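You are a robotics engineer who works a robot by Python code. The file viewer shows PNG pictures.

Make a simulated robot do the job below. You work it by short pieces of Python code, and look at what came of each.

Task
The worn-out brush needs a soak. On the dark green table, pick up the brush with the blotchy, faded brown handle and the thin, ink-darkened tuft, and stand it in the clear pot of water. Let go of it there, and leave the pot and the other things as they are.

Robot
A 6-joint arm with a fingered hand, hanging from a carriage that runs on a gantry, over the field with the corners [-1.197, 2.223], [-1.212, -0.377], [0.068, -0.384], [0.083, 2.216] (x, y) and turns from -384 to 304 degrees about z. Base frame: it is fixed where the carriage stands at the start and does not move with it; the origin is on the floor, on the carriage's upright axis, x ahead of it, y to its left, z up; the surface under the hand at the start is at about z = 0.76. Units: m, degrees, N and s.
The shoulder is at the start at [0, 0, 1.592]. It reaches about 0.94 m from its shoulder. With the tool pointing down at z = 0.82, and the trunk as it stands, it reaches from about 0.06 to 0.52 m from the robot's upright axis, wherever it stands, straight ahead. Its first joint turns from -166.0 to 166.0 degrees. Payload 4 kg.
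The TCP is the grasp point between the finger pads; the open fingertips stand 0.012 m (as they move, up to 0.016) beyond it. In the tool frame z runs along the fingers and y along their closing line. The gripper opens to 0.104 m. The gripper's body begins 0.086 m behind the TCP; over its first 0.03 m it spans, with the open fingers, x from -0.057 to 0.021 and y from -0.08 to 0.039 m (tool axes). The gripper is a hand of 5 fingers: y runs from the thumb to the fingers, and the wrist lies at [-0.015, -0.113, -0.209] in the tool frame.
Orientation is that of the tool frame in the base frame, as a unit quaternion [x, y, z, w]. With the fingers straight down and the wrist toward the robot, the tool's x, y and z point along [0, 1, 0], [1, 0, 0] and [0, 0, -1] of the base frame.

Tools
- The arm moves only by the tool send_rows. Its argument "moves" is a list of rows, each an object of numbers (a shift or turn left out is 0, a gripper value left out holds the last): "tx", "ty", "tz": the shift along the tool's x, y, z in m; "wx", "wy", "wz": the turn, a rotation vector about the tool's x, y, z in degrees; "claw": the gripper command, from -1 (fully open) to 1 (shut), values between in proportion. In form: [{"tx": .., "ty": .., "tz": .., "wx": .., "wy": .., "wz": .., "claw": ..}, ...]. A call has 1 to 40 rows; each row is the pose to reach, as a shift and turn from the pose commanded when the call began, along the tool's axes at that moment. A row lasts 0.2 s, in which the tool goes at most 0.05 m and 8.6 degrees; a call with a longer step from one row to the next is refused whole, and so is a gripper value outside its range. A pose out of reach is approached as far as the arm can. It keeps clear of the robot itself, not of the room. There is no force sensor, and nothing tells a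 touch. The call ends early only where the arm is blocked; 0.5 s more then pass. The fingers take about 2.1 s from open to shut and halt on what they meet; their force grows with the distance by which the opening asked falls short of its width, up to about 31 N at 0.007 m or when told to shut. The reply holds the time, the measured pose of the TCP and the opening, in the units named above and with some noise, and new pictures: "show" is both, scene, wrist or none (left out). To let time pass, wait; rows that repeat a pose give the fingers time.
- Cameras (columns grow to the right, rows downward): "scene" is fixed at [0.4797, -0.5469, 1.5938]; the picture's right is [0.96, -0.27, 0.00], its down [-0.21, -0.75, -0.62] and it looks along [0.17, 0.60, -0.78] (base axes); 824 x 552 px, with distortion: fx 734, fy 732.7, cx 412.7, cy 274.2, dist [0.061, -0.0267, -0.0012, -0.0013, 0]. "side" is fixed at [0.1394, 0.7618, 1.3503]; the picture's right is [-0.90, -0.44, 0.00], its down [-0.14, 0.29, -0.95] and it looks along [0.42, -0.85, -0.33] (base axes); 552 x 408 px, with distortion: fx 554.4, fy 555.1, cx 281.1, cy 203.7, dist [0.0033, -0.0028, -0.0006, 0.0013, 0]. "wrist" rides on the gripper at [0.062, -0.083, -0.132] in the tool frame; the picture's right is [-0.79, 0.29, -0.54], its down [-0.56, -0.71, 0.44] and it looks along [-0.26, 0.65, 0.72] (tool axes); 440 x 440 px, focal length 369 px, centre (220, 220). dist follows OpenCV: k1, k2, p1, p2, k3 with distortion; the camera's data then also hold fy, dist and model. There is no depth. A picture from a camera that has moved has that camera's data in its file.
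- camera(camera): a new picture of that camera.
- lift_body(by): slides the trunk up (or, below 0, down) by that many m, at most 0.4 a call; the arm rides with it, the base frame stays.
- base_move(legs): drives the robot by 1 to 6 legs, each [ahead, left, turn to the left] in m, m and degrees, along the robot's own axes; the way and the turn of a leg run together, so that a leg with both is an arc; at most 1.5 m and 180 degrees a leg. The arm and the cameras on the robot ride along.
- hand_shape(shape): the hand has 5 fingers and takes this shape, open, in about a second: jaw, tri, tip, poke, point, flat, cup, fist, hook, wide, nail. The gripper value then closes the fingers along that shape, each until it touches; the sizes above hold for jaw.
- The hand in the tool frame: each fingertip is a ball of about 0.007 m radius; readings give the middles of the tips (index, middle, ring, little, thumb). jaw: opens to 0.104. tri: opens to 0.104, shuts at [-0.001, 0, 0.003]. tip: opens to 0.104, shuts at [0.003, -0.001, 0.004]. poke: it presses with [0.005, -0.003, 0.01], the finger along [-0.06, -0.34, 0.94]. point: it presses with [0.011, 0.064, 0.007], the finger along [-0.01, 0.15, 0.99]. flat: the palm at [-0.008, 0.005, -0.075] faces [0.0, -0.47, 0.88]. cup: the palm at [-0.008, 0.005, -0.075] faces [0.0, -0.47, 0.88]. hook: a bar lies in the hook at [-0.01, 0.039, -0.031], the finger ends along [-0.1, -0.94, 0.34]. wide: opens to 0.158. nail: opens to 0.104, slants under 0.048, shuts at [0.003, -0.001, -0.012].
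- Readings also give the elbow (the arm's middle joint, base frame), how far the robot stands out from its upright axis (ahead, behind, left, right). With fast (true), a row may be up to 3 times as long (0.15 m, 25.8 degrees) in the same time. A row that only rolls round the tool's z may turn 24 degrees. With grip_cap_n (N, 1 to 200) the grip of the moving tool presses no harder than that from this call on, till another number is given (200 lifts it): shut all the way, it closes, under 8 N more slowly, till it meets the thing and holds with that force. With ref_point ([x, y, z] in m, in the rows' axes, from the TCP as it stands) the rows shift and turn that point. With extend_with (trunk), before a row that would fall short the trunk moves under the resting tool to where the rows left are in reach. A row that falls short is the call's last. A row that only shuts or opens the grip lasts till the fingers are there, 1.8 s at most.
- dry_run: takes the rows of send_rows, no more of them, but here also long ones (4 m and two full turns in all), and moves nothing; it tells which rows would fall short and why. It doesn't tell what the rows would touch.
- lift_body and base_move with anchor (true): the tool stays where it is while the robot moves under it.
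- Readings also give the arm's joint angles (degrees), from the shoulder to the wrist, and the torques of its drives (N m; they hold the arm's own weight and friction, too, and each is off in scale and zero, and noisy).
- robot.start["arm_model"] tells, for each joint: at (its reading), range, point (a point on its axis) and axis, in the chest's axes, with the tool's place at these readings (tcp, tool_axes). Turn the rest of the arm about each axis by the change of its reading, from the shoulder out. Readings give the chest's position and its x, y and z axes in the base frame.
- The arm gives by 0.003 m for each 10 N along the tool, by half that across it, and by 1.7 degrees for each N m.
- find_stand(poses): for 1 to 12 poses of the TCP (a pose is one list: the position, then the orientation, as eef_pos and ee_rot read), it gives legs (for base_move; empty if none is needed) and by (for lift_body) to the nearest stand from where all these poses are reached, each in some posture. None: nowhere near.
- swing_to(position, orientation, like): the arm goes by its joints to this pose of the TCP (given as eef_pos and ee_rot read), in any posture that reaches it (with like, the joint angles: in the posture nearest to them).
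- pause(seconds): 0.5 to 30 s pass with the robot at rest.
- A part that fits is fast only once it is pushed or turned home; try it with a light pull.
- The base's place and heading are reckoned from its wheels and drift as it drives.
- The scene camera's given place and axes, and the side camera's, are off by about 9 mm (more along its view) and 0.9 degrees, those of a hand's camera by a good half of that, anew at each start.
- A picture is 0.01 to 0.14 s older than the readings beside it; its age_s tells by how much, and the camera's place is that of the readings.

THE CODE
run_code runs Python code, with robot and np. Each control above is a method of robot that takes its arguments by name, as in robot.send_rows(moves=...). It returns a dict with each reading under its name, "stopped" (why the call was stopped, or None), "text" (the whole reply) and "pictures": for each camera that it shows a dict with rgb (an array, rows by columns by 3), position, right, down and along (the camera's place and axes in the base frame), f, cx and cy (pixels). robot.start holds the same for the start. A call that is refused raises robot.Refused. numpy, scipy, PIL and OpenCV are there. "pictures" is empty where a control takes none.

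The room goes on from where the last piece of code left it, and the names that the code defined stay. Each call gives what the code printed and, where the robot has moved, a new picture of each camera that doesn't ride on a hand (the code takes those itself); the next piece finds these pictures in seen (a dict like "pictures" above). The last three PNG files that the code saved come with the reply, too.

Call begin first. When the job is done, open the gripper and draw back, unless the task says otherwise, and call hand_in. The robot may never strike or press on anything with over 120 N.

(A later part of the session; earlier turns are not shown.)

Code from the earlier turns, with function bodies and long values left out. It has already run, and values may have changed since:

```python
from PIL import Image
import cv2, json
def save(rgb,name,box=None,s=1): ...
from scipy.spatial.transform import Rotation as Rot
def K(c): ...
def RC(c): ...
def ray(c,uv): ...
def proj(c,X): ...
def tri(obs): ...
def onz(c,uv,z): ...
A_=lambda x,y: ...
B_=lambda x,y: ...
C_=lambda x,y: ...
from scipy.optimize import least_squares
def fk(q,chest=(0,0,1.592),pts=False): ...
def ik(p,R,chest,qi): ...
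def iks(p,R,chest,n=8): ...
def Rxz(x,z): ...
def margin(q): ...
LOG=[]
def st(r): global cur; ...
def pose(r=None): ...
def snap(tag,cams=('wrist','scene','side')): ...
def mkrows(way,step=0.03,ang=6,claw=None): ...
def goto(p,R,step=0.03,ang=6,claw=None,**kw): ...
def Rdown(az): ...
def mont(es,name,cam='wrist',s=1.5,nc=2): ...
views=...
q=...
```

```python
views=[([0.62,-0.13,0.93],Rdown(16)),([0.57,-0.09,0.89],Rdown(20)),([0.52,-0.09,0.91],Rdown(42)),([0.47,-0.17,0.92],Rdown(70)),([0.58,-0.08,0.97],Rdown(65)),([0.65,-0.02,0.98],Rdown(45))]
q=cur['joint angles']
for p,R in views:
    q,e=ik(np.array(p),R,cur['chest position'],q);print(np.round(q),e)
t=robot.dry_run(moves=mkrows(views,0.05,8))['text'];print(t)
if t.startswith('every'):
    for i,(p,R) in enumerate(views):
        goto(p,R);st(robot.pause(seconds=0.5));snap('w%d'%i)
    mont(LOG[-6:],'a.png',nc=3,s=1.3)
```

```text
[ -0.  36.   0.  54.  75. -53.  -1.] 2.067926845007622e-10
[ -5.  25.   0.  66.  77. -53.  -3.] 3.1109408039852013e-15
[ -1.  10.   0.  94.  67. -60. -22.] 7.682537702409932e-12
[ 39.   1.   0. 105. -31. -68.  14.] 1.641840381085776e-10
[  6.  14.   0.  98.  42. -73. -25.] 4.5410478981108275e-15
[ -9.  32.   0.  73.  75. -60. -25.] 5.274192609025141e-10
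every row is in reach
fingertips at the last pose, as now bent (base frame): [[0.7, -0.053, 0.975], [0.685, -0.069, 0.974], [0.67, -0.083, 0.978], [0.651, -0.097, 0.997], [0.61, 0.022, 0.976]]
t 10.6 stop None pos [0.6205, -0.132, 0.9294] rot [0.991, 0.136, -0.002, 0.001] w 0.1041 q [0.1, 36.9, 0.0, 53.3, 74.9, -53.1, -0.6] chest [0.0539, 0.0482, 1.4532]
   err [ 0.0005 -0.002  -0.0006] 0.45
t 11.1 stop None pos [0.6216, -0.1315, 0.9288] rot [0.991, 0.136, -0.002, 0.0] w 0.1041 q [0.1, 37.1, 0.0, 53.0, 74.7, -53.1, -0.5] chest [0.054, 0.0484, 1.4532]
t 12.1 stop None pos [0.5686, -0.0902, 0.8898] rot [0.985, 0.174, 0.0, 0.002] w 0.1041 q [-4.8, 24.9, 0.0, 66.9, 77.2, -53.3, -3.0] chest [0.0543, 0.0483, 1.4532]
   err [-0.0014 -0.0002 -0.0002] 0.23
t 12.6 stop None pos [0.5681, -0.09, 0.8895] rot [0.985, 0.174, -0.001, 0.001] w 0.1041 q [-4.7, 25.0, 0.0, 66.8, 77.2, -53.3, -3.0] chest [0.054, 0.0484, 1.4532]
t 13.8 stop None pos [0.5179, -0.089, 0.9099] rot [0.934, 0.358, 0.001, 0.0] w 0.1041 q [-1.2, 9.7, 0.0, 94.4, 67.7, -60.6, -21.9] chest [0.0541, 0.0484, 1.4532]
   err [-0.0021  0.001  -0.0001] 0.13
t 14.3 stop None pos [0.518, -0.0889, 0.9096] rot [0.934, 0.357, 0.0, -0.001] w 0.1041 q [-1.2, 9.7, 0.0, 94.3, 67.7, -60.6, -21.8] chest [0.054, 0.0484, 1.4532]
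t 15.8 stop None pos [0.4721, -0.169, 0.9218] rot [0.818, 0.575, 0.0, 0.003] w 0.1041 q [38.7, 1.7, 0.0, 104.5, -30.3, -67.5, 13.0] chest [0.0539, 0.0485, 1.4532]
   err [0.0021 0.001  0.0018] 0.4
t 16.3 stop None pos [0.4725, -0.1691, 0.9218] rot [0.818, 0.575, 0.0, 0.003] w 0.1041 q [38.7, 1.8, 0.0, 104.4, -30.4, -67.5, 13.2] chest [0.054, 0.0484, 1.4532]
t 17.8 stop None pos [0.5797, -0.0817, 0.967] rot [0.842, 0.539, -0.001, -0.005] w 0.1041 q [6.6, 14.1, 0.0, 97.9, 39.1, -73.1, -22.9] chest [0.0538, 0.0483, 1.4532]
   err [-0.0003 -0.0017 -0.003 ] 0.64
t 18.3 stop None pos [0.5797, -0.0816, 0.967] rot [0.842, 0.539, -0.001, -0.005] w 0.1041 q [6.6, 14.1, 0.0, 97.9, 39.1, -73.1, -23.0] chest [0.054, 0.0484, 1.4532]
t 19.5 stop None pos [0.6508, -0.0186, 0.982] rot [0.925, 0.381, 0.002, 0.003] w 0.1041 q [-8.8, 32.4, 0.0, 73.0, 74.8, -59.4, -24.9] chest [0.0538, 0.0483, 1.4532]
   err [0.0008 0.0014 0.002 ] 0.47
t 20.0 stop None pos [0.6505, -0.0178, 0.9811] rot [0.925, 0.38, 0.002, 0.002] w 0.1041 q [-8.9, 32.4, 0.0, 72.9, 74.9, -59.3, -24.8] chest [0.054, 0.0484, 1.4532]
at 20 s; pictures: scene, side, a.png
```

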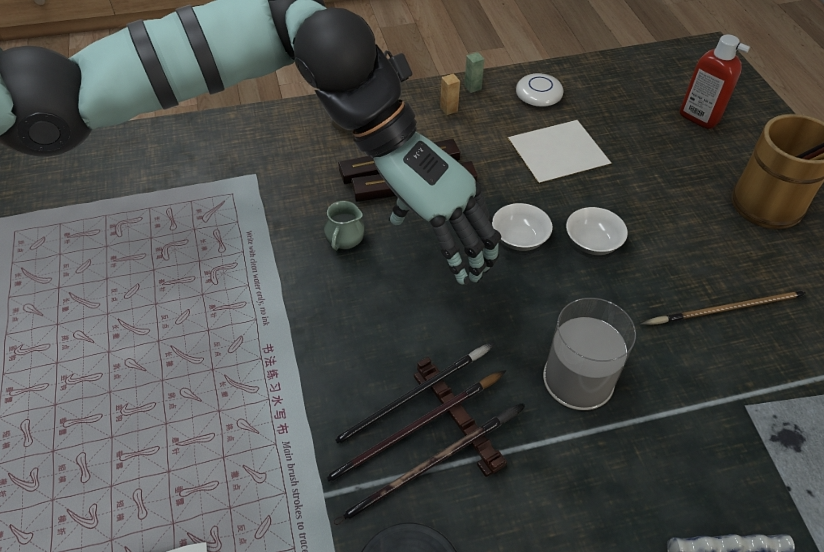

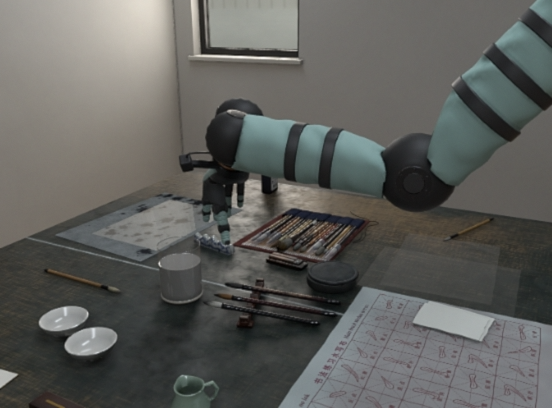

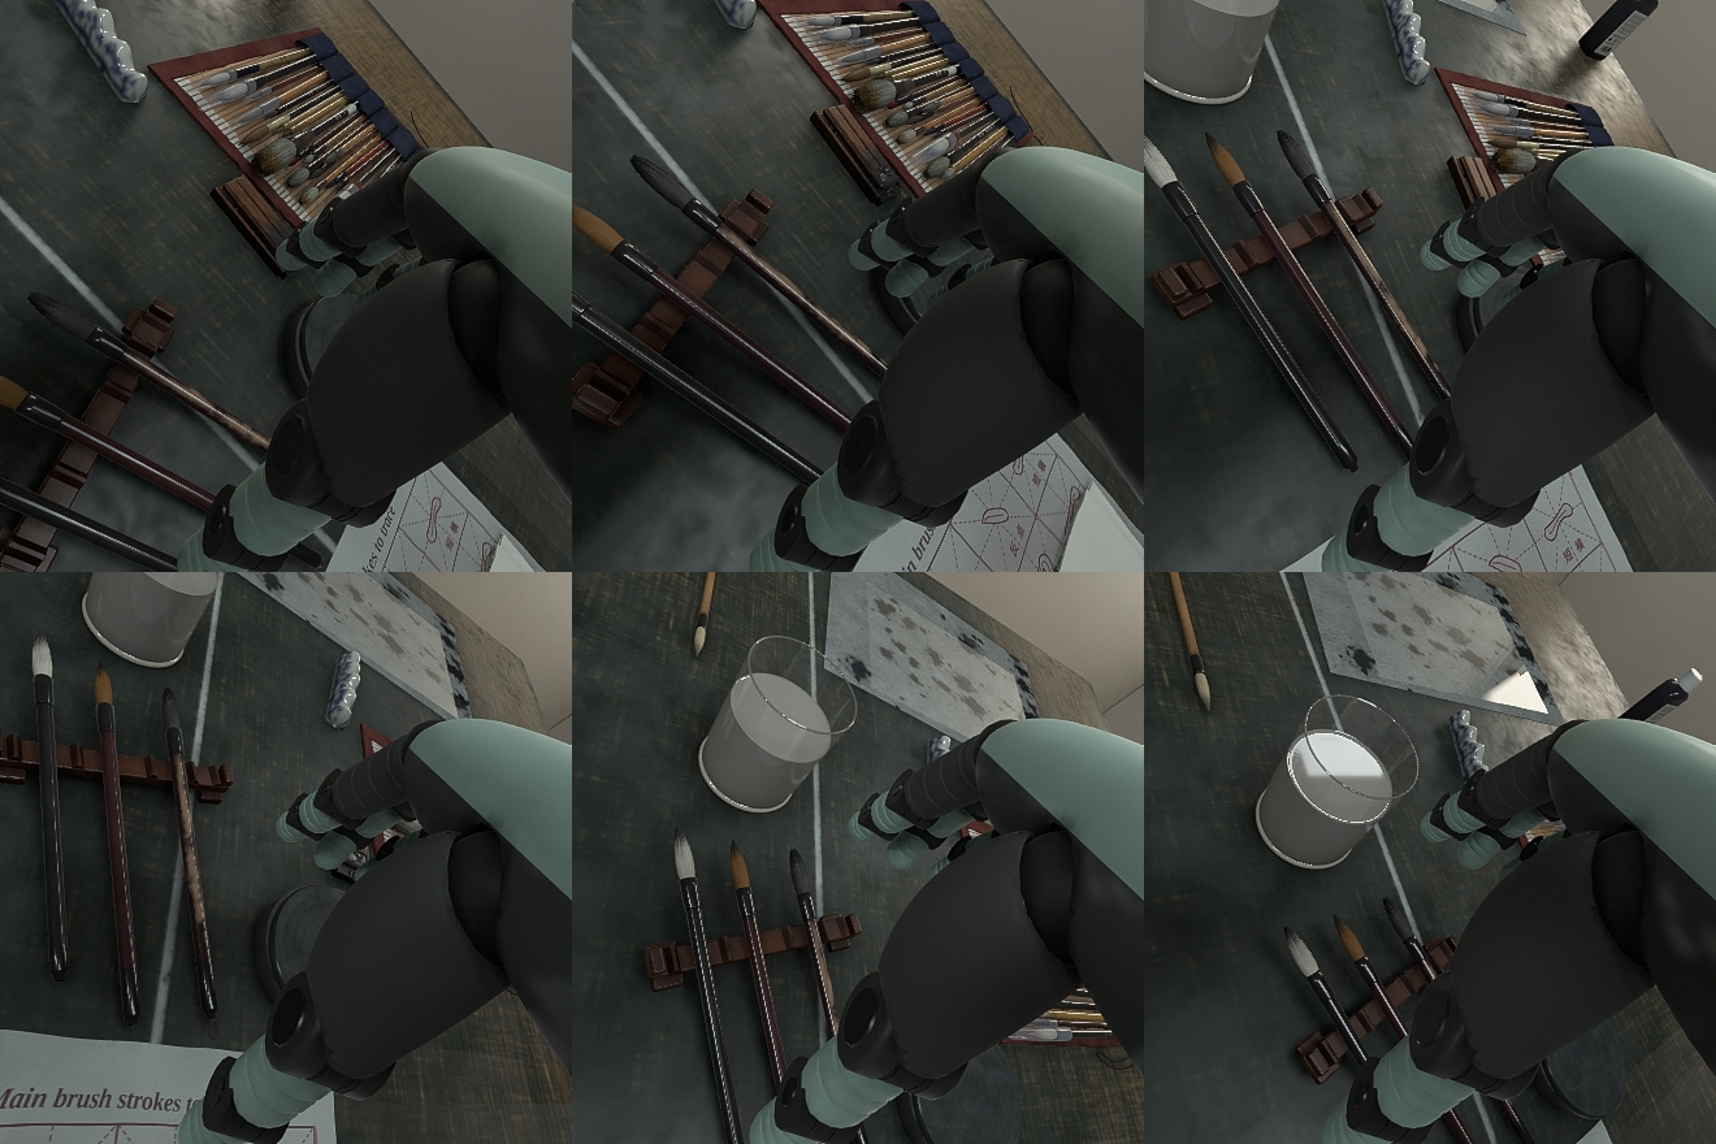

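```python
print([e['tag'] for e in LOG])
hm=np.ones((440,440),np.uint8)*255
poly=np.array([(440,105),(330,105),(230,160),(205,195),(225,235),(235,280),(195,320),(150,380),(125,440),(240,440),(310,400),(390,335),(440,400)])
cv2.fillPoly(hm,[poly],0)
X0,X1,Y0,Y1,RES=0.25,1.25,-0.85,0.3,0.001
gx,gy=np.meshgrid(np.arange(X0,X1,RES),np.arange(Y1,Y0,-RES))
def ortho(c,z,mask=None):
    X=np.stack([gx.ravel(),gy.ravel(),np.full(gx.size,z)],1)
    Y=(X-c['position'])@RC(c).T
    x=Y[:,0]/Y[:,2];y=Y[:,1]/Y[:,2];r2=x*x+y*y
    k1,k2,p1,p2,k3=np.array(c.get('dist',np.zeros(5)))
    f=1+k1*r2+k2*r2*r2
    xd=x*f+2*p1*x*y+p2*(r2+2*x*x);yd=y*f+p1*(r2+2*y*y)+2*p2*x*y
    u=(xd*c['f']+c['cx']);v=(yd*c.get('fy',c['f'])+c['cy'])
    bad=(Y[:,2]<0.05)|(r2>1.0);u[bad]=-10;v[bad]=-10
    u=u.reshape(gx.shape).astype(np.float32);v=v.reshape(gx.shape).astype(np.float32)
    im=cv2.remap(np.asarray(c['rgb']),u,v,cv2.INTER_CUBIC)
    m=cv2.remap(mask if mask is not None else np.full(c['rgb'].shape[:2],255,np.uint8),u,v,cv2.INTER_NEAREST)
    return im,m,u,v
V=[dict(c=e['wrist'],kind='w',tag=e['tag']) for e in LOG[1:]]
sm=np.full((552,824),255,np.uint8);sm[:280,:500]=0
V.append(dict(c=LOG[1]['scene'],kind='s',tag='scene'))
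dm=np.full((408,552),255,np.uint8);dm[:175]=0
V.append(dict(c=LOG[1]['side'],kind='d',tag='side'))
for v in V:
    v['im'],v['m'],v['u'],v['v']=ortho(v['c'],0.76,{'w':hm,'s':sm,'d':dm}[v['kind']])
    gI=cv2.cvtColor(v['im'],cv2.COLOR_RGB2GRAY).astype(np.float32)
    gI=np.log(gI+10)
    v['g']=cv2.GaussianBlur(gI,(0,0),1.0)-cv2.GaussianBlur(gI,(0,0),6)
    v['me']=cv2.erode(v['m'],np.ones((45,45),np.uint8))
M=[]
H=18;SR=32
for i in range(len(V)):
  for j in range(i+1,len(V)):
    a,b=V[i],V[j];n=0
    both=(a['me']>0)&(b['me']>0)
    for yy in range(60,gx.shape[0]-60,22):
      for xx in range(60,gx.shape[1]-60,22):
        if not both[yy,xx]: continue
        tp=a['g'][yy-H:yy+H+1,xx-H:xx+H+1]
        if tp.std()<0.008: continue
        rr=cv2.matchTemplate(b['g'][yy-H-SR:yy+H+SR+1,xx-H-SR:xx+H+SR+1],tp,cv2.TM_CCOEFF_NORMED)
        _,mx,_,(lx,ly)=cv2.minMaxLoc(rr)
        if mx<0.62 or min(lx,ly)<1 or max(lx,ly)>2*SR-1: continue
        r2=rr.copy();r2[max(0,ly-4):ly+5,max(0,lx-4):lx+5]=-1
        if r2.max()>mx-0.15: continue
        dx=(rr[ly,lx-1]-rr[ly,lx+1])/(2*(rr[ly,lx-1]-2*mx+rr[ly,lx+1]));dy=(rr[ly-1,lx]-rr[ly+1,lx])/(2*(rr[ly-1,lx]-2*mx+rr[ly+1,lx]))
        xb=xx+lx-SR+dx;yb=yy+ly-SR+dy
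        ub=cv2.getRectSubPix(b['u'],(1,1),(float(xb),float(yb)))[0,0];vb=cv2.getRectSubPix(b['v'],(1,1),(float(xb),float(yb)))[0,0]
        M.append((i,j,a['u'][yy,xx],a['v'][yy,xx],ub,vb,gx[yy,xx],gy[yy,xx],xb-xx,yb-yy));n+=1
    if n: print(a['tag'],b['tag'],n,np.median([m[8:] for m in M[-n:]],0).round(1))
M=np.array(M);print(M.shape)
```

```text
['start', 'b0', 'v0', 'v1', 'v2', 'v3', 'w0', 'w1', 'w2', 'w3', 'w4', 'w5']
b0 v0 108 [ 0.8 -0.3]
b0 v1 15 [1.9 1.6]
b0 v2 24 [6.  9.4]
b0 v3 24 [1.3 8.9]
b0 w0 35 [2.6 5.1]
b0 w1 9 [3.1 3.6]
b0 w2 37 [0.3 2.3]
b0 w3 57 [-1.1 -0.4]
b0 w4 70 [-0.  -0.9]
b0 w5 50 [1.1 1. ]
b0 scene 192 [-6.4 25.7]
b0 side 49 [ 1.9 15.3]
v0 v1 123 [1.4 1.8]
v0 v2 11 [2.9 6.2]
v0 v3 16 [0.1 6.3]
v0 w0 50 [1.9 5.3]
v0 w1 30 [2.3 4.1]
v0 w2 46 [-0.4  2.4]
v0 w3 111 [-1.7 -0.2]
v0 w4 107 [ 0.2 -1.4]
v0 w5 112 [0.9 1.5]
v0 scene 109 [-7.6 22.8]
v0 side 48 [ 6.7 27.2]
v1 v2 144 [2.8 6.5]
v1 v3 80 [-1.9  5.9]
v1 w0 61 [0.7 3.9]
v1 w1 22 [1.3 2.2]
v1 w2 71 [-2.1  0.8]
v1 w3 130 [-3.6 -2.3]
v1 w4 56 [-2.1 -3.3]
v1 w5 93 [-1.4 -0.6]
v1 scene 33 [-7.8 19.1]
v1 side 34 [ 5.  27.9]
v2 v3 120 [-4.2  0. ]
v2 w0 46 [-1.3 -1. ]
v2 w1 20 [-0.4 -1.9]
v2 w2 38 [-5.7 -6.7]
v2 w3 3 [-8.  -9.9]
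v2 w4 1 [ -2.7 -11.5]
v2 w5 6 [-5.5 -9.6]
v2 scene 1 [-8.3 12.2]
v2 side 2 [-1.6 21.9]
v3 w0 82 [ 2.9 -0.5]
v3 w1 26 [ 4.  -0.8]
v3 w2 37 [-0.4 -5.4]
v3 w3 1 [-2.4 -6.3]
v3 scene 3 [-5.8 12.3]
v3 side 15 [ 4.1 23.1]
w0 w1 73 [ 1.2 -0.3]
w0 w2 43 [-2.3 -3.1]
w0 w3 22 [-3.7 -5.7]
w0 w4 3 [ 3.9 -5. ]
w0 w5 1 [1. 2.]
w0 scene 29 [-7.6 14.4]
w0 side 7 [ 1.8 23.5]
w1 w2 55 [-2.9 -2.3]
w1 w3 10 [-4.1 -4.4]
w1 w4 4 [ 0.7 -8.3]
w1 w5 1 [-5.9 -0.5]
w1 scene 13 [-7.9 15. ]
w1 side 26 [-1.  19.8]
w2 w3 39 [-1.4 -3.1]
w2 w4 23 [-2.3 -5.9]
w2 w5 7 [-0.3 -1. ]
w2 scene 23 [-6.  17.4]
w2 side 34 [ 2.1 26.3]
w3 w4 78 [ 0.7 -1.5]
w3 w5 99 [2.  1.5]
w3 scene 63 [-4.8 21.6]
w3 side 21 [ 8.1 29.2]
w4 w5 135 [0.7 2.8]
w4 scene 57 [-7.4 25.4]
w4 side 50 [ 5.9 27.1]
w5 scene 61 [-7.9 22.7]
w5 side 59 [ 5.6 24.9]
scene side 134 [-1.7 -0.8]
(3728, 10)
at 20 s; pictures: none, as the robot has not moved
```

```python
def corr(c,x):
    c2=dict(c);R=RC(c)
    Rn=Rot.from_rotvec(x[3:6]).as_matrix()@R
    c2['position']=np.array(c['position'])+R.T@x[:3]
    c2['right'],c2['down'],c2['along']=Rn
    return c2
def norm_pts(c,uv):
    p=cv2.undistortPoints(np.array(uv,float).reshape(-1,1,2),K(c),np.array(c.get('dist',np.zeros(5)),float))[:,0]
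    return np.c_[p,np.ones(len(p))]
I=M[:,0].astype(int);J=M[:,1].astype(int)
NA=np.zeros((len(M),3));NB=np.zeros((len(M),3))
for k,v in enumerate(V):
    if (I==k).any(): NA[I==k]=norm_pts(v['c'],M[I==k,2:4])
    if (J==k).any(): NB[J==k]=norm_pts(v['c'],M[J==k,4:6])
nw=len(V)-2
def cams(x):
    out=[]
    for k,v in enumerate(V):
        o={'w':0,'s':6,'d':12}[v['kind']]
        xx=x[o:o+6].copy()
        if v['kind']=='w': xx=xx+x[19+6*k:25+6*k]
        out.append(corr(v['c'],xx))
    return out
def resid(x,sel):
    cs=cams(x);Ps=np.array([c['position'] for c in cs]);Rs=np.array([RC(c) for c in cs])
    def hit(idx,N):
        v=np.einsum('nji,nj->ni',Rs[idx],N);o=Ps[idx]
        return (o+v*((x[18]-o[:,2])/v[:,2])[:,None])[:,:2]
    return (hit(I[sel],NA[sel])-hit(J[sel],NB[sel]))
sig=np.r_[[0.004]*3,[0.007]*3,[0.008]*3,[0.012]*3,[0.008]*3,[0.012]*3,0.05,np.tile([0.0005]*3+[0.001]*3,nw)]
xp=np.zeros(19+6*nw);xp[18]=0.76
x=xp.copy();sel=np.ones(len(M),bool)
for it,thr in enumerate((0.008,0.003,0.0015,0.0012)):
    def f(x):
        r=resid(x,sel).ravel()/0.0007
        r=np.sign(r)*np.sqrt(2*(np.sqrt(1+r*r)-1))
        return np.r_[r*0.5,(x-xp)/sig]
    s=least_squares(f,x,x_scale=sig,max_nfev=15);x=s.x
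    rr=np.linalg.norm(resid(x,np.ones(len(M),bool)),axis=1);sel=rr<thr
    print(sel.sum(),np.median(rr),x[:6],x[6:12],x[12:18],x[18])
cov=np.linalg.inv(s.jac.T@s.jac);print(np.sqrt(np.diag(cov))[:19])
print(x[19:].reshape(-1,6))
XC=x.copy();CS=cams(x)
```

```text
3549 0.00041780358896300034 [ 0.0031  0.0019 -0.0009  0.005  -0.0026  0.0016] [-0.0057  0.0009  0.0073 -0.0113  0.0007  0.0165] [ 0.0012 -0.0022  0.0099  0.0083  0.0046 -0.0035] 0.7609033085813125
3377 0.00036433211300542867 [ 0.0023  0.0021 -0.001   0.0049 -0.0027  0.002 ] [-0.0057 -0.0001  0.0045 -0.01    0.001   0.0166] [ 0.0021 -0.0008  0.0052  0.0081  0.0053 -0.0036] 0.758636359293177
3151 0.00034079553917378046 [ 0.002   0.0022 -0.001   0.0049 -0.003   0.0022] [-0.0057  0.      0.0037 -0.0098  0.001   0.0169] [ 0.0022 -0.0004  0.0037  0.008   0.0054 -0.0035] 0.7578058211158288
3037 0.0003218414540438727 [ 0.0019  0.0023 -0.0011  0.0048 -0.0031  0.0022] [-0.0057  0.      0.0032 -0.0096  0.0008  0.0169] [ 0.0029 -0.0002  0.0033  0.0081  0.0059 -0.0038] 0.7573414619954502
[0.0018 0.0015 0.0024 0.0012 0.001  0.0014 0.0011 0.0022 0.0027 0.0009
 0.0014 0.0015 0.0021 0.0031 0.002  0.0003 0.0019 0.0007 0.0033]
[[-0.0007  0.0001 -0.     -0.001   0.0016 -0.0006]
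 [-0.      0.0003 -0.0003 -0.0011 -0.0008  0.0002]
 [ 0.0008 -0.0004 -0.0004  0.0003 -0.001  -0.0014]
 [ 0.      0.0001  0.0005  0.0014 -0.0003 -0.0001]
 [-0.0009 -0.0002 -0.0004 -0.0014  0.0018  0.001 ]
 [-0.0002  0.0005 -0.0001  0.0004 -0.0001  0.0005]
 [ 0.0002  0.0007  0.0006  0.0012 -0.0005  0.0001]
 [-0.0004 -0.     -0.0004 -0.0008  0.0004  0.0003]
 [ 0.0002 -0.0004 -0.0001  0.0011 -0.0007  0.0007]
 [ 0.0009 -0.0002  0.0002  0.001  -0.0003 -0.0012]
 [ 0.0003 -0.0004  0.0004 -0.001  -0.0001  0.0004]]
at 20 s; pictures: none, as the robot has not moved
```

```python
from PIL import ImageDraw
def CC(c,kind): 
    o={'wrist':0,'scene':6,'side':12}[kind];return corr(c,XC[o:o+6])
def draw(c,box,s,pts=(),lines=(),circ=(),gain=1.0):
    rgb=np.clip(255*(np.asarray(c['rgb'])/255.)**(1/gain),0,255).astype(np.uint8)
    im=Image.fromarray(rgb).crop(box);im=im.resize((int(im.width*s),int(im.height*s)),Image.BICUBIC)
    dr=ImageDraw.Draw(im);T=lambda uv:((uv[0]+.5-box[0])*s,(uv[1]+.5-box[1])*s)
    for X in pts:
        u,v=T(proj(c,X)[0]);dr.ellipse((u-2,v-2,u+2,v+2),fill=(255,0,0))
    for L in lines:
        dr.line([T(p) for p in proj(c,L)],fill=(255,255,0),width=1)
    for X,r in circ:
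        u,v=T(proj(c,X)[0]);rr=r*c['f']/((np.array(X)-c['position'])@c['along'])*s
        dr.ellipse((u-rr,v-rr,u+rr,v+rr),outline=(255,0,0))
    return im
def grid(ims,name,nc):
    W=max(i.width for i in ims);Hh=max(i.height for i in ims);nr=(len(ims)+nc-1)//nc
    o=Image.new('RGB',(W*nc,Hh*nr))
    for k,i in enumerate(ims): o.paste(i,((k%nc)*W,(k//nc)*Hh))
    o.save(name)
ims=[]
for k in (1,3,5,8,9,10):
    e=LOG[k];tips=e['p']+e['tips']@e['R'].T
    c=CC(e['side'],'side');uv=proj(c,tips).mean(0).astype(int)
    ims.append(draw(c,(uv[0]-50,uv[1]-35,uv[0]+50,uv[1]+25),6,circ=[(t,0.007) for t in tips],gain=1.5))
grid(ims,'a.png',2)
ims=[]
for k in (1,3,5,8,9,10):
    e=LOG[k];tips=e['p']+e['tips']@e['R'].T
    c=CC(e['scene'],'scene');uv=proj(c,tips[:3]).mean(0).astype(int)
    ims.append(draw(c,(uv[0]-60,uv[1]-45,uv[0]+60,uv[1]+35),5,circ=[(t,0.007) for t in tips],gain=1.5))
grid(ims,'b.png',2)
WC={v['tag']:c for v,c in zip(V,CS)}
grid([draw(WC[t],(0,0,440,440),2,gain=1.5) for t in ('w1','w2','w3','w4')],'c.png',2)
```

```text
at 20 s; pictures: a.png, b.png, c.png
```

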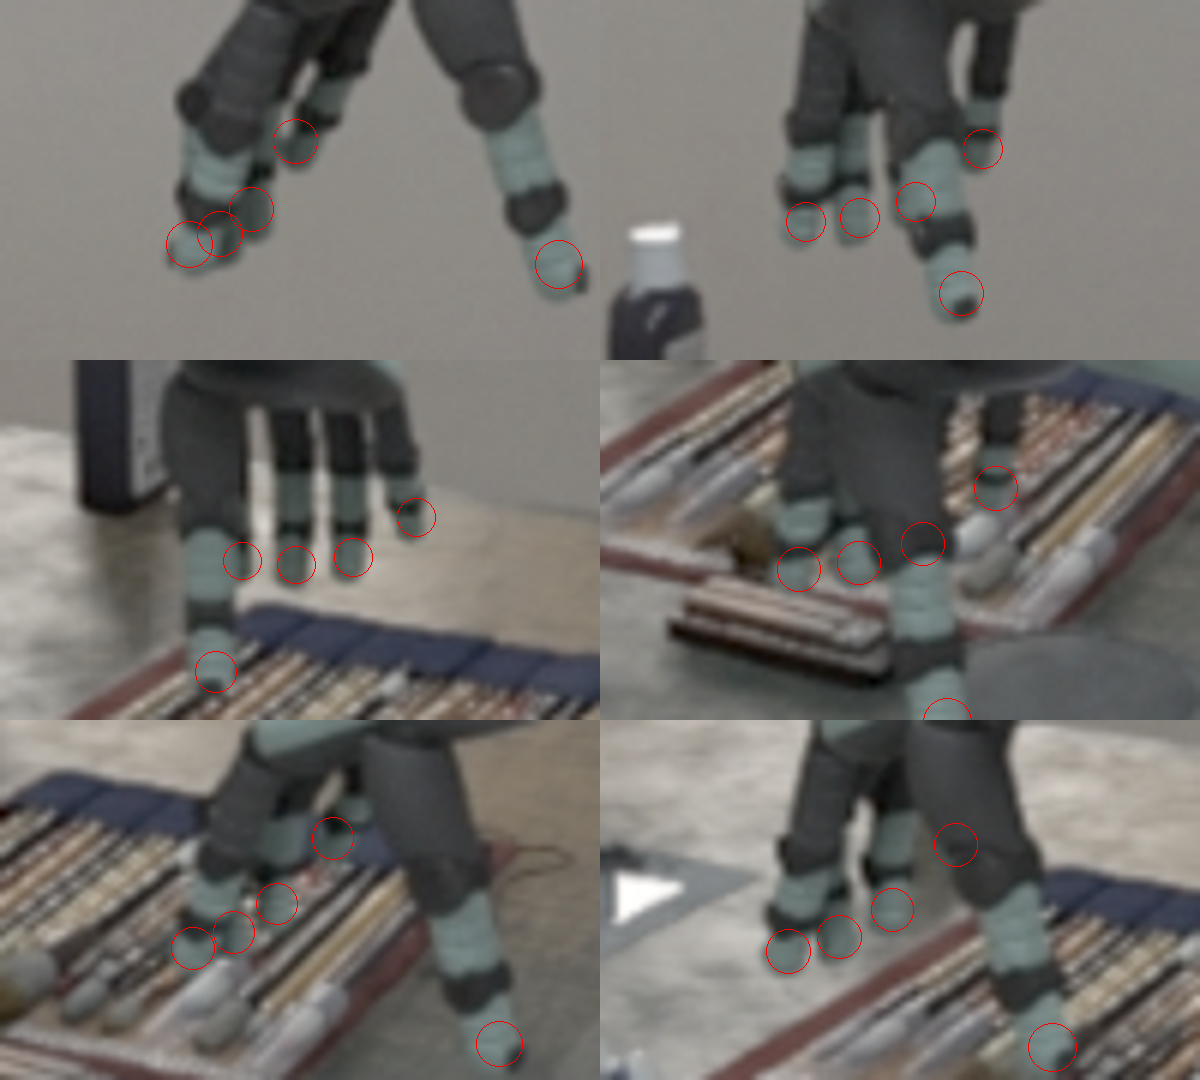

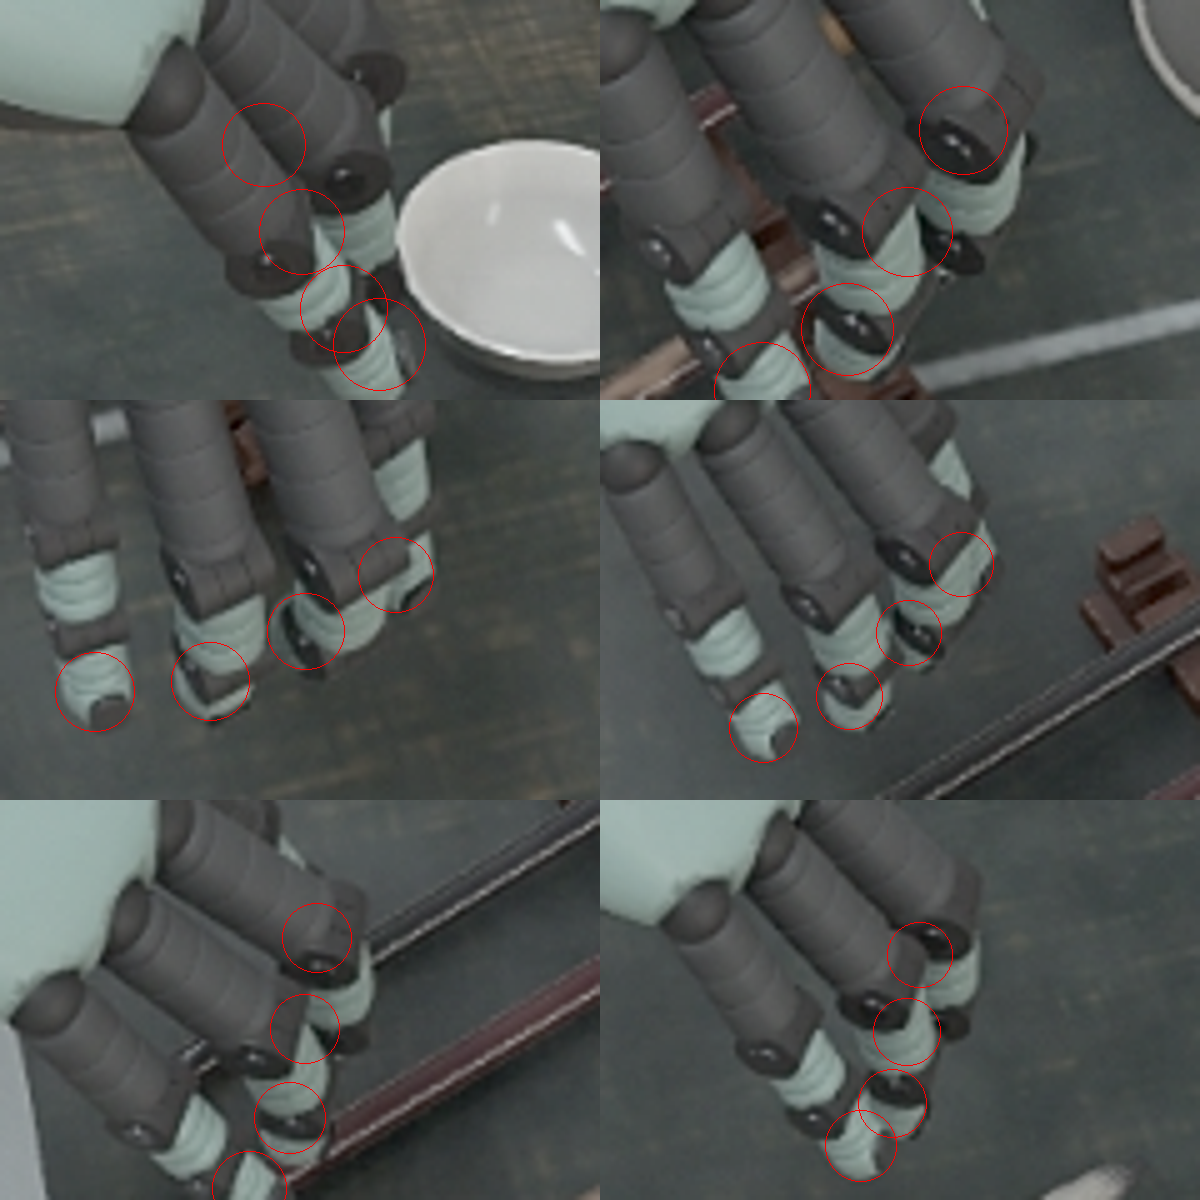

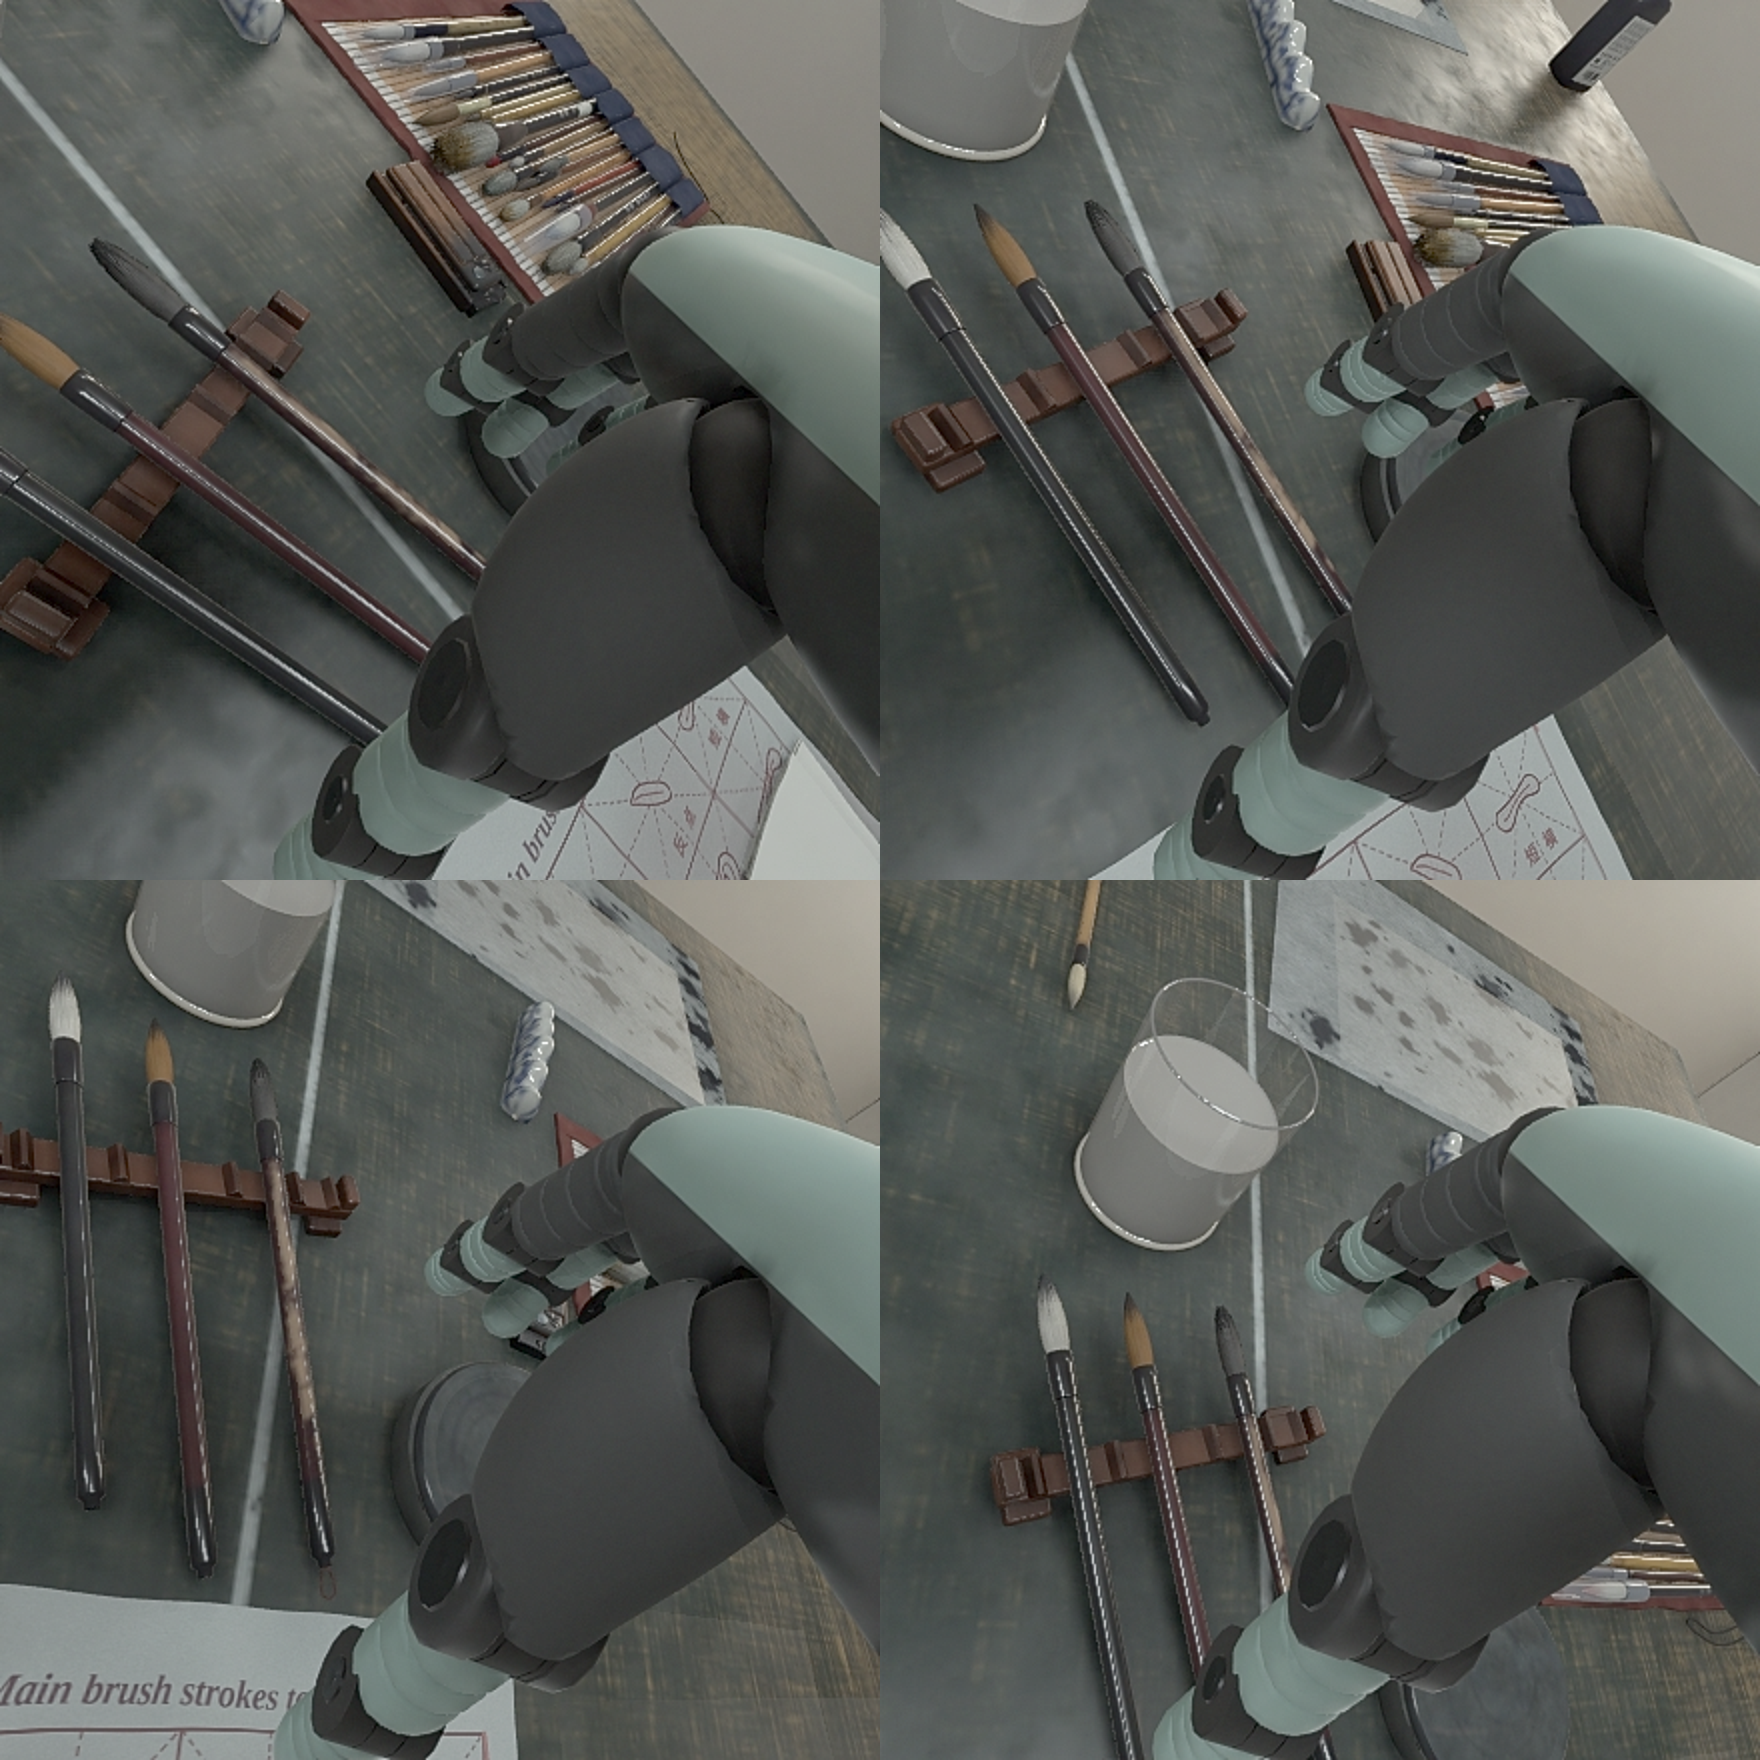

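```python
SC=WC['scene'];DC=WC['side']
g_=lambda x,y:((x%880)/2-.5,(y%880)/2-.5)
obs={'butt':[(SC,A_(127,827)),(DC,B_(838,448)),(WC['w3'],g_(323,1558))],
'tip':[(SC,A_(750,440)),(DC,B_(383,377)),(WC['w1'],g_(93,241)),(WC['w2'],g_(1089,202)),(WC['w3'],g_(258,1059)),(WC['w4'],g_(1220,1306))],
'fer':[(SC,A_(660,490)),(DC,B_(448,386)),(WC['w1'],g_(180,315)),(WC['w2'],g_(1136,274)),(WC['w3'],g_(266,1121)),(WC['w4'],g_(1237,1376))],
'fer_b':[(SC,A_(607,523)),(WC['w1'],g_(221,350)),(WC['w2'],g_(1159,311)),(WC['w3'],g_(272,1160)),(WC['w4'],g_(1244,1414))],
'butt2':[(SC,A_(68,693)),(DC,B_(822,497)),(WC['w3'],g_(203,1570))],
'fer2':[(SC,A_(600,368)),(DC,B_(410,430)),(WC['w1'],g_(69,381)),(WC['w2'],g_(1027,285)),(WC['w3'],g_(161,1082)),(WC['w4'],g_(1142,1367))]}
F={}
for k,o in obs.items():
    F[k],e_=tri(o);print(k,F[k],e_)
d=F['fer']-F['butt'];print(np.linalg.norm(d),np.linalg.norm(F['tip']-F['butt']));d/=np.linalg.norm(d);print(d,np.degrees(np.arctan2(d[1],d[0])),np.degrees(np.arcsin(d[2])))
def circle(c,r,z,n=90):
    a=np.linspace(0,2*np.pi,n);return np.c_[c[0]+r*np.cos(a),c[1]+r*np.sin(a),np.full(n,z)]
rimobs=[(SC,[A_(*p) for p in [(866,160),(975,63),(1141,190),(1030,283),(950,268),(900,90),(1080,95)]]),
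(WC['w4'],[g_(*p) for p in [(1151,1015),(1200,979),(1318,1085),(1280,1128),(1210,1103),(1280,1020)]]),
(DC,[B_(*p) for p in [(107,222),(185,186),(278,208)]])]
def f(x):
    r=[]
    for c,uvs in rimobs:
        for uv in uvs:
            X=onz(c,uv,x[2]);r.append(np.hypot(X[0]-x[0],X[1]-x[1])-x[3])
    return r
s=least_squares(f,[0.82,-0.12,0.87,0.045]);print(s.x,np.round(s.fun,4));RIM=s.x
L=[circle(RIM,RIM[3],RIM[2]),circle(RIM,RIM[3],0.759),np.array([F['butt'],F['tip']])]
grid([draw(SC,(310,280,660,552),2.5,lines=L,gain=1.5),draw(DC,(130,200,400,350),3.2,lines=L,gain=1.5),draw(WC['w3'],(0,0,440,440),2,lines=L[1:],gain=1.5),draw(WC['w5'],(0,0,440,440),2,lines=L,gain=1.5)],'a.png',2)
```

```text
butt [ 0.4898 -0.2191  0.7639] [0.0013, 0.0011, 0.0012]
tip [ 0.7279 -0.1475  0.7869] [0.0007, 0.002, 0.0005, 0.0001, 0.0012, 0.001]
fer [ 0.6904 -0.1578  0.7848] [0.0007, 0.0007, 0.0009, 0.001, 0.0014, 0.0005]
fer_b [ 0.6706 -0.1638  0.7822] [0.0007, 0.0001, 0.0002, 0.0009, 0.001]
butt2 [ 0.4792 -0.1696  0.764 ] [0.001, 0.0012, 0.0008]
fer2 [ 0.685  -0.1062  0.7852] [0.001, 0.0012, 0.0008, 0.0007, 0.0019, 0.0005]
0.2108785525098715 0.24968178977683306
[0.9516 0.291  0.0992] 17.00167475554289 5.692151535996663
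[ 0.819  -0.115   0.875   0.0454] [ 0.0008  0.      0.0002 -0.      0.001  -0.0002 -0.0008  0.0005 -0.0002
  0.     -0.0003 -0.0008 -0.0009  0.0007  0.0008 -0.0008]
at 20 s; pictures: a.png
```

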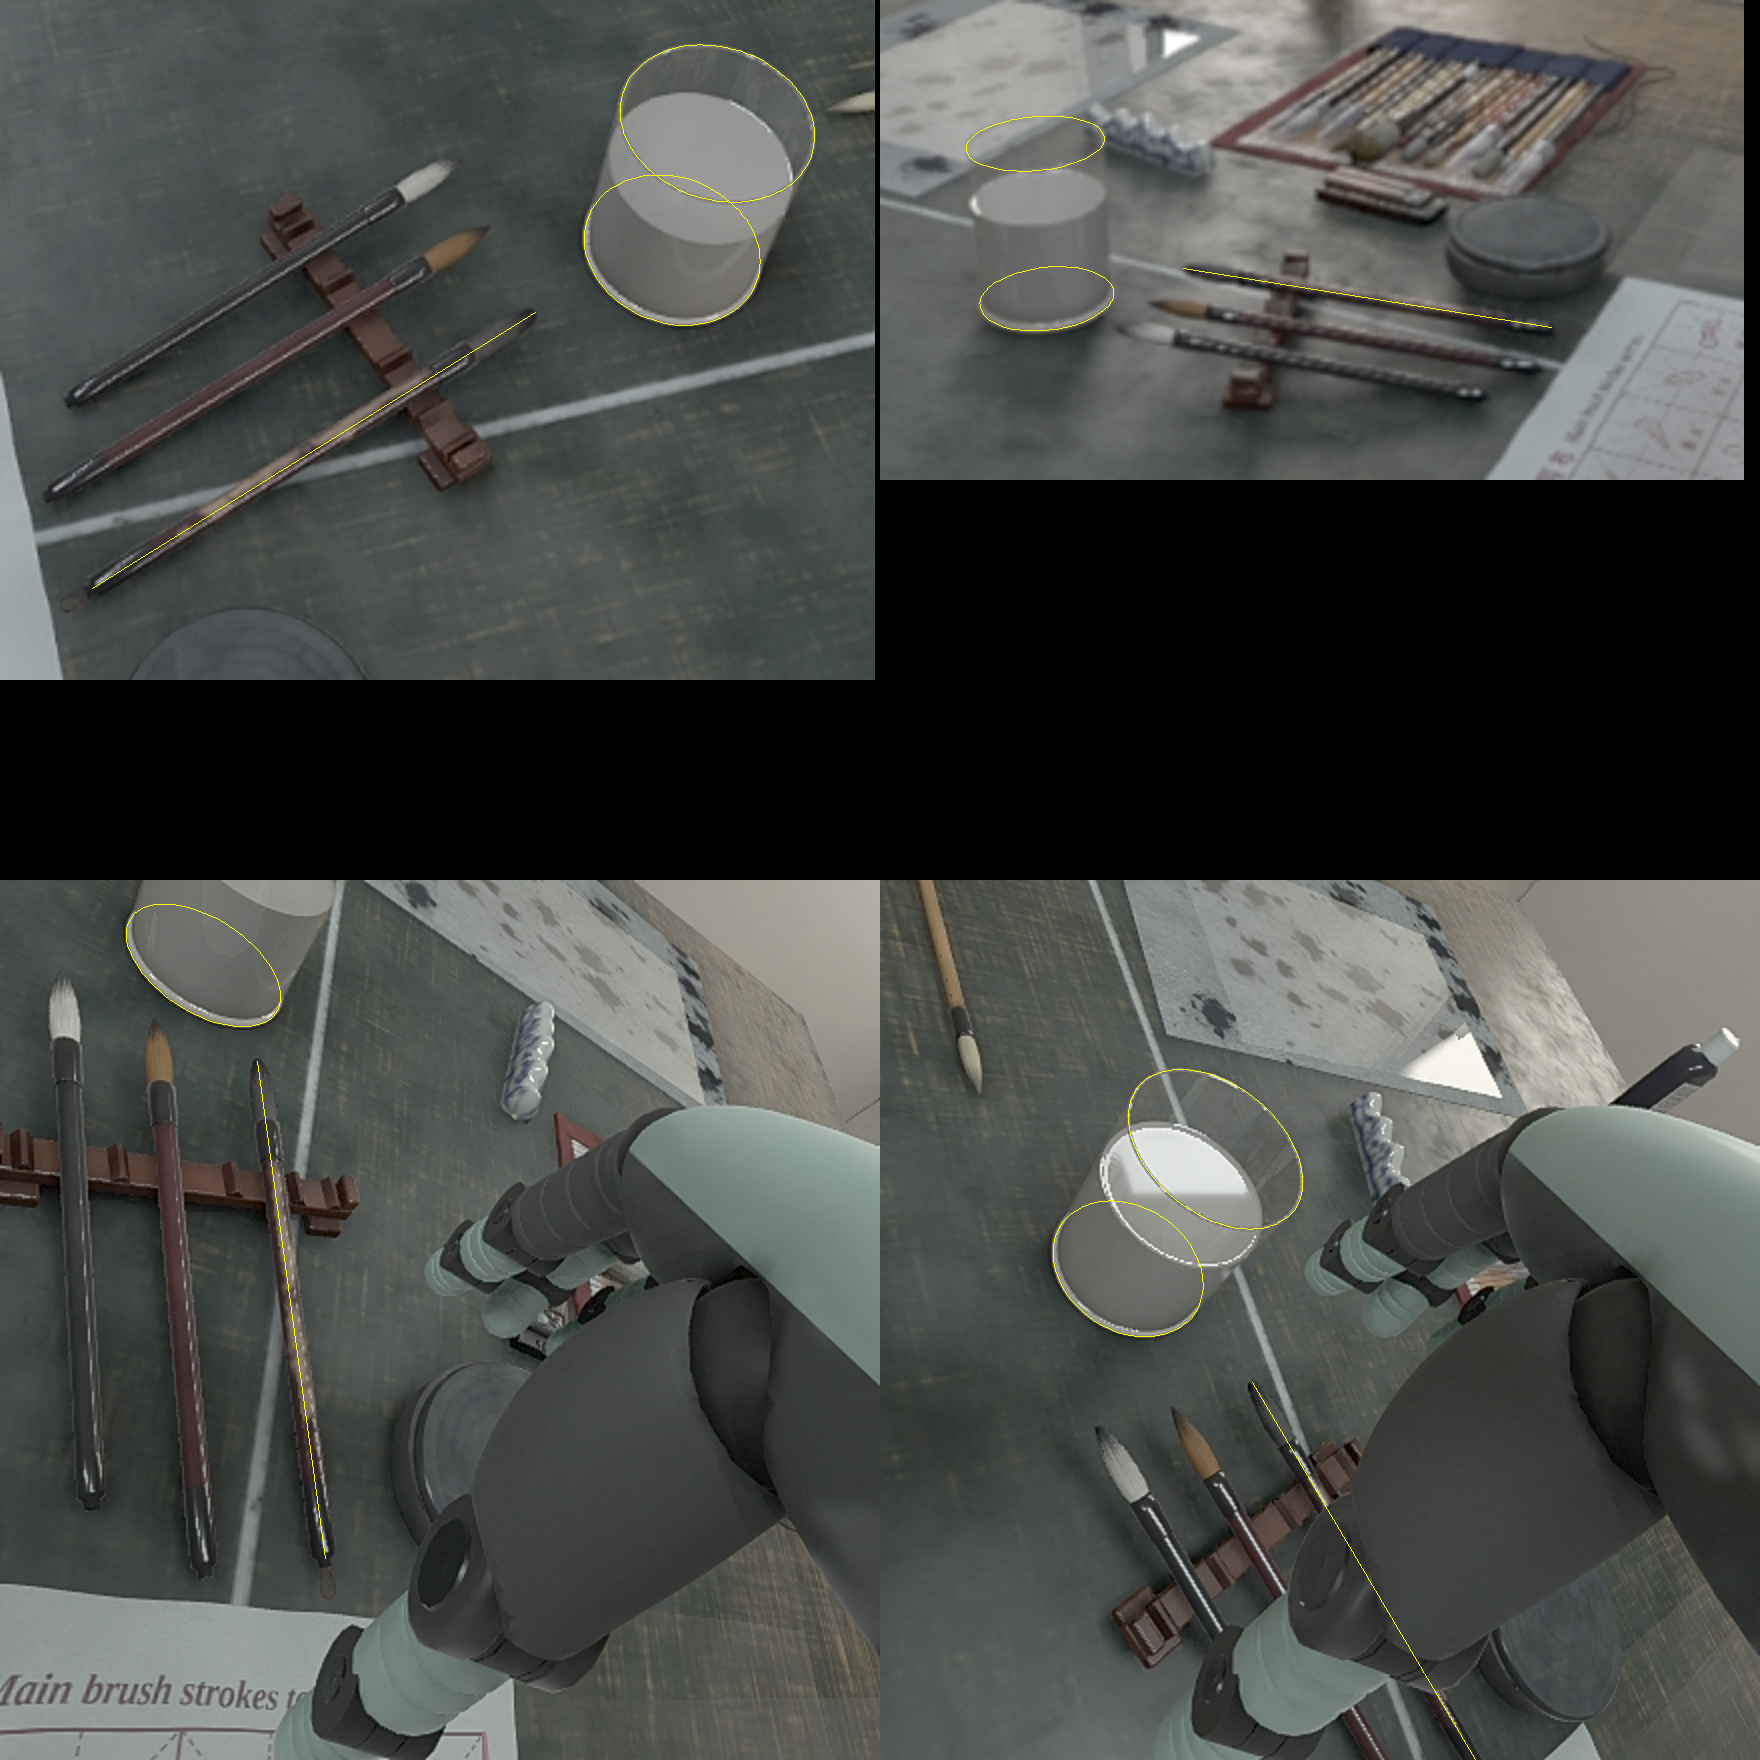

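```python
Rg=Rxz(d,[0,0,-1])
G=F['butt']+0.072*d
print(G)
goto([0.58,-0.12,0.95],Rdown(35))
goto(G+[0,0,0.12],Rg)
st(robot.hand_shape(shape='tri'));print(cur['fingertips'])
ims=[]
for cl in (0.0,0.3,0.6,0.8):
    st(robot.send_rows(moves=[{'claw':cl}]*2));print(cl,cur['fingertips'])
    e=snap('tri%.1f'%cl)
    ims.append(draw(CC(e['wrist'],'wrist'),(0,0,440,440),1.8,circ=[(t,0.007) for t in e['p']+e['tips']@e['R'].T],gain=1.5))
grid(ims,'a.png',2)
```

```text
[ 0.5583 -0.1982  0.771 ]
t 21.5 stop None pos [0.5798, -0.1216, 0.9515] rot [0.953, 0.304, 0.0, -0.002] w 0.1041 q [1.5, 23.5, 0.0, 82.6, 75.4, -60.2, -26.4] chest [0.0539, 0.0484, 1.4532]
   err [-0.0002 -0.0016  0.0015] 0.45
t 22.9 stop None pos [0.5563, -0.1986, 0.8922] rot [0.988, 0.145, 0.049, -0.005] w 0.1041 q [10.4, 20.8, 0.0, 73.4, 60.3, -54.6, 3.5] chest [0.0541, 0.0484, 1.4532]
   err [-0.002  -0.0004  0.0012] 0.4
t 23.8 stop None pos [0.5561, -0.1983, 0.8921] rot [0.988, 0.145, 0.049, -0.005] w 0.1042 q [10.3, 20.8, 0.0, 73.4, 60.3, -54.6, 3.4] chest [0.054, 0.0484, 1.4532]
[[0.0105, 0.0588, 0.0038], [-0.0099, 0.059, 0.0041], [-0.0267, -0.0081, -0.0512], [-0.0423, -0.0093, -0.0571], [0.0, -0.0601, 0.0021]]
t 25.4 stop None pos [0.5561, -0.1984, 0.8921] rot [0.988, 0.145, 0.049, -0.005] w 0.052 q [10.4, 20.8, 0.0, 73.4, 60.3, -54.6, 3.4] chest [0.054, 0.0484, 1.4532]
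0.0 [[0.009, 0.0336, 0.0032], [-0.01, 0.0327, 0.0042], [-0.026, -0.0062, -0.055], [-0.0423, -0.0104, -0.0624], [-0.0004, -0.034, 0.0015]]
t 26.7 stop None pos [0.5561, -0.1984, 0.8921] rot [0.988, 0.145, 0.049, -0.005] w 0.036 q [10.4, 20.8, 0.0, 73.4, 60.3, -54.6, 3.4] chest [0.054, 0.0484, 1.4532]
0.3 [[0.0084, 0.0249, 0.0042], [-0.0097, 0.0253, 0.0041], [-0.026, -0.0062, -0.055], [-0.0423, -0.0104, -0.0624], [0.0, -0.0263, 0.0029]]
t 28.2 stop None pos [0.5561, -0.1984, 0.8921] rot [0.988, 0.145, 0.049, -0.005] w 0.0213 q [10.4, 20.8, 0.0, 73.4, 60.3, -54.6, 3.4] chest [0.054, 0.0484, 1.4532]
0.6 [[0.0073, 0.0172, 0.0048], [-0.0103, 0.0174, 0.0033], [-0.026, -0.0062, -0.055], [-0.042, -0.0107, -0.0611], [-0.0001, -0.0191, 0.003]]
t 29.2 stop None pos [0.5561, -0.1984, 0.8921] rot [0.988, 0.145, 0.049, -0.005] w 0.0087 q [10.4, 20.8, 0.0, 73.4, 60.3, -54.6, 3.4] chest [0.054, 0.0484, 1.4532]
0.8 [[0.007, 0.0123, 0.0037], [-0.01, 0.0123, 0.0046], [-0.026, -0.0062, -0.055], [-0.0432, -0.01, -0.062], [-0.0005, -0.0128, 0.0023]]
at 29 s; pictures: scene, side, a.png
```

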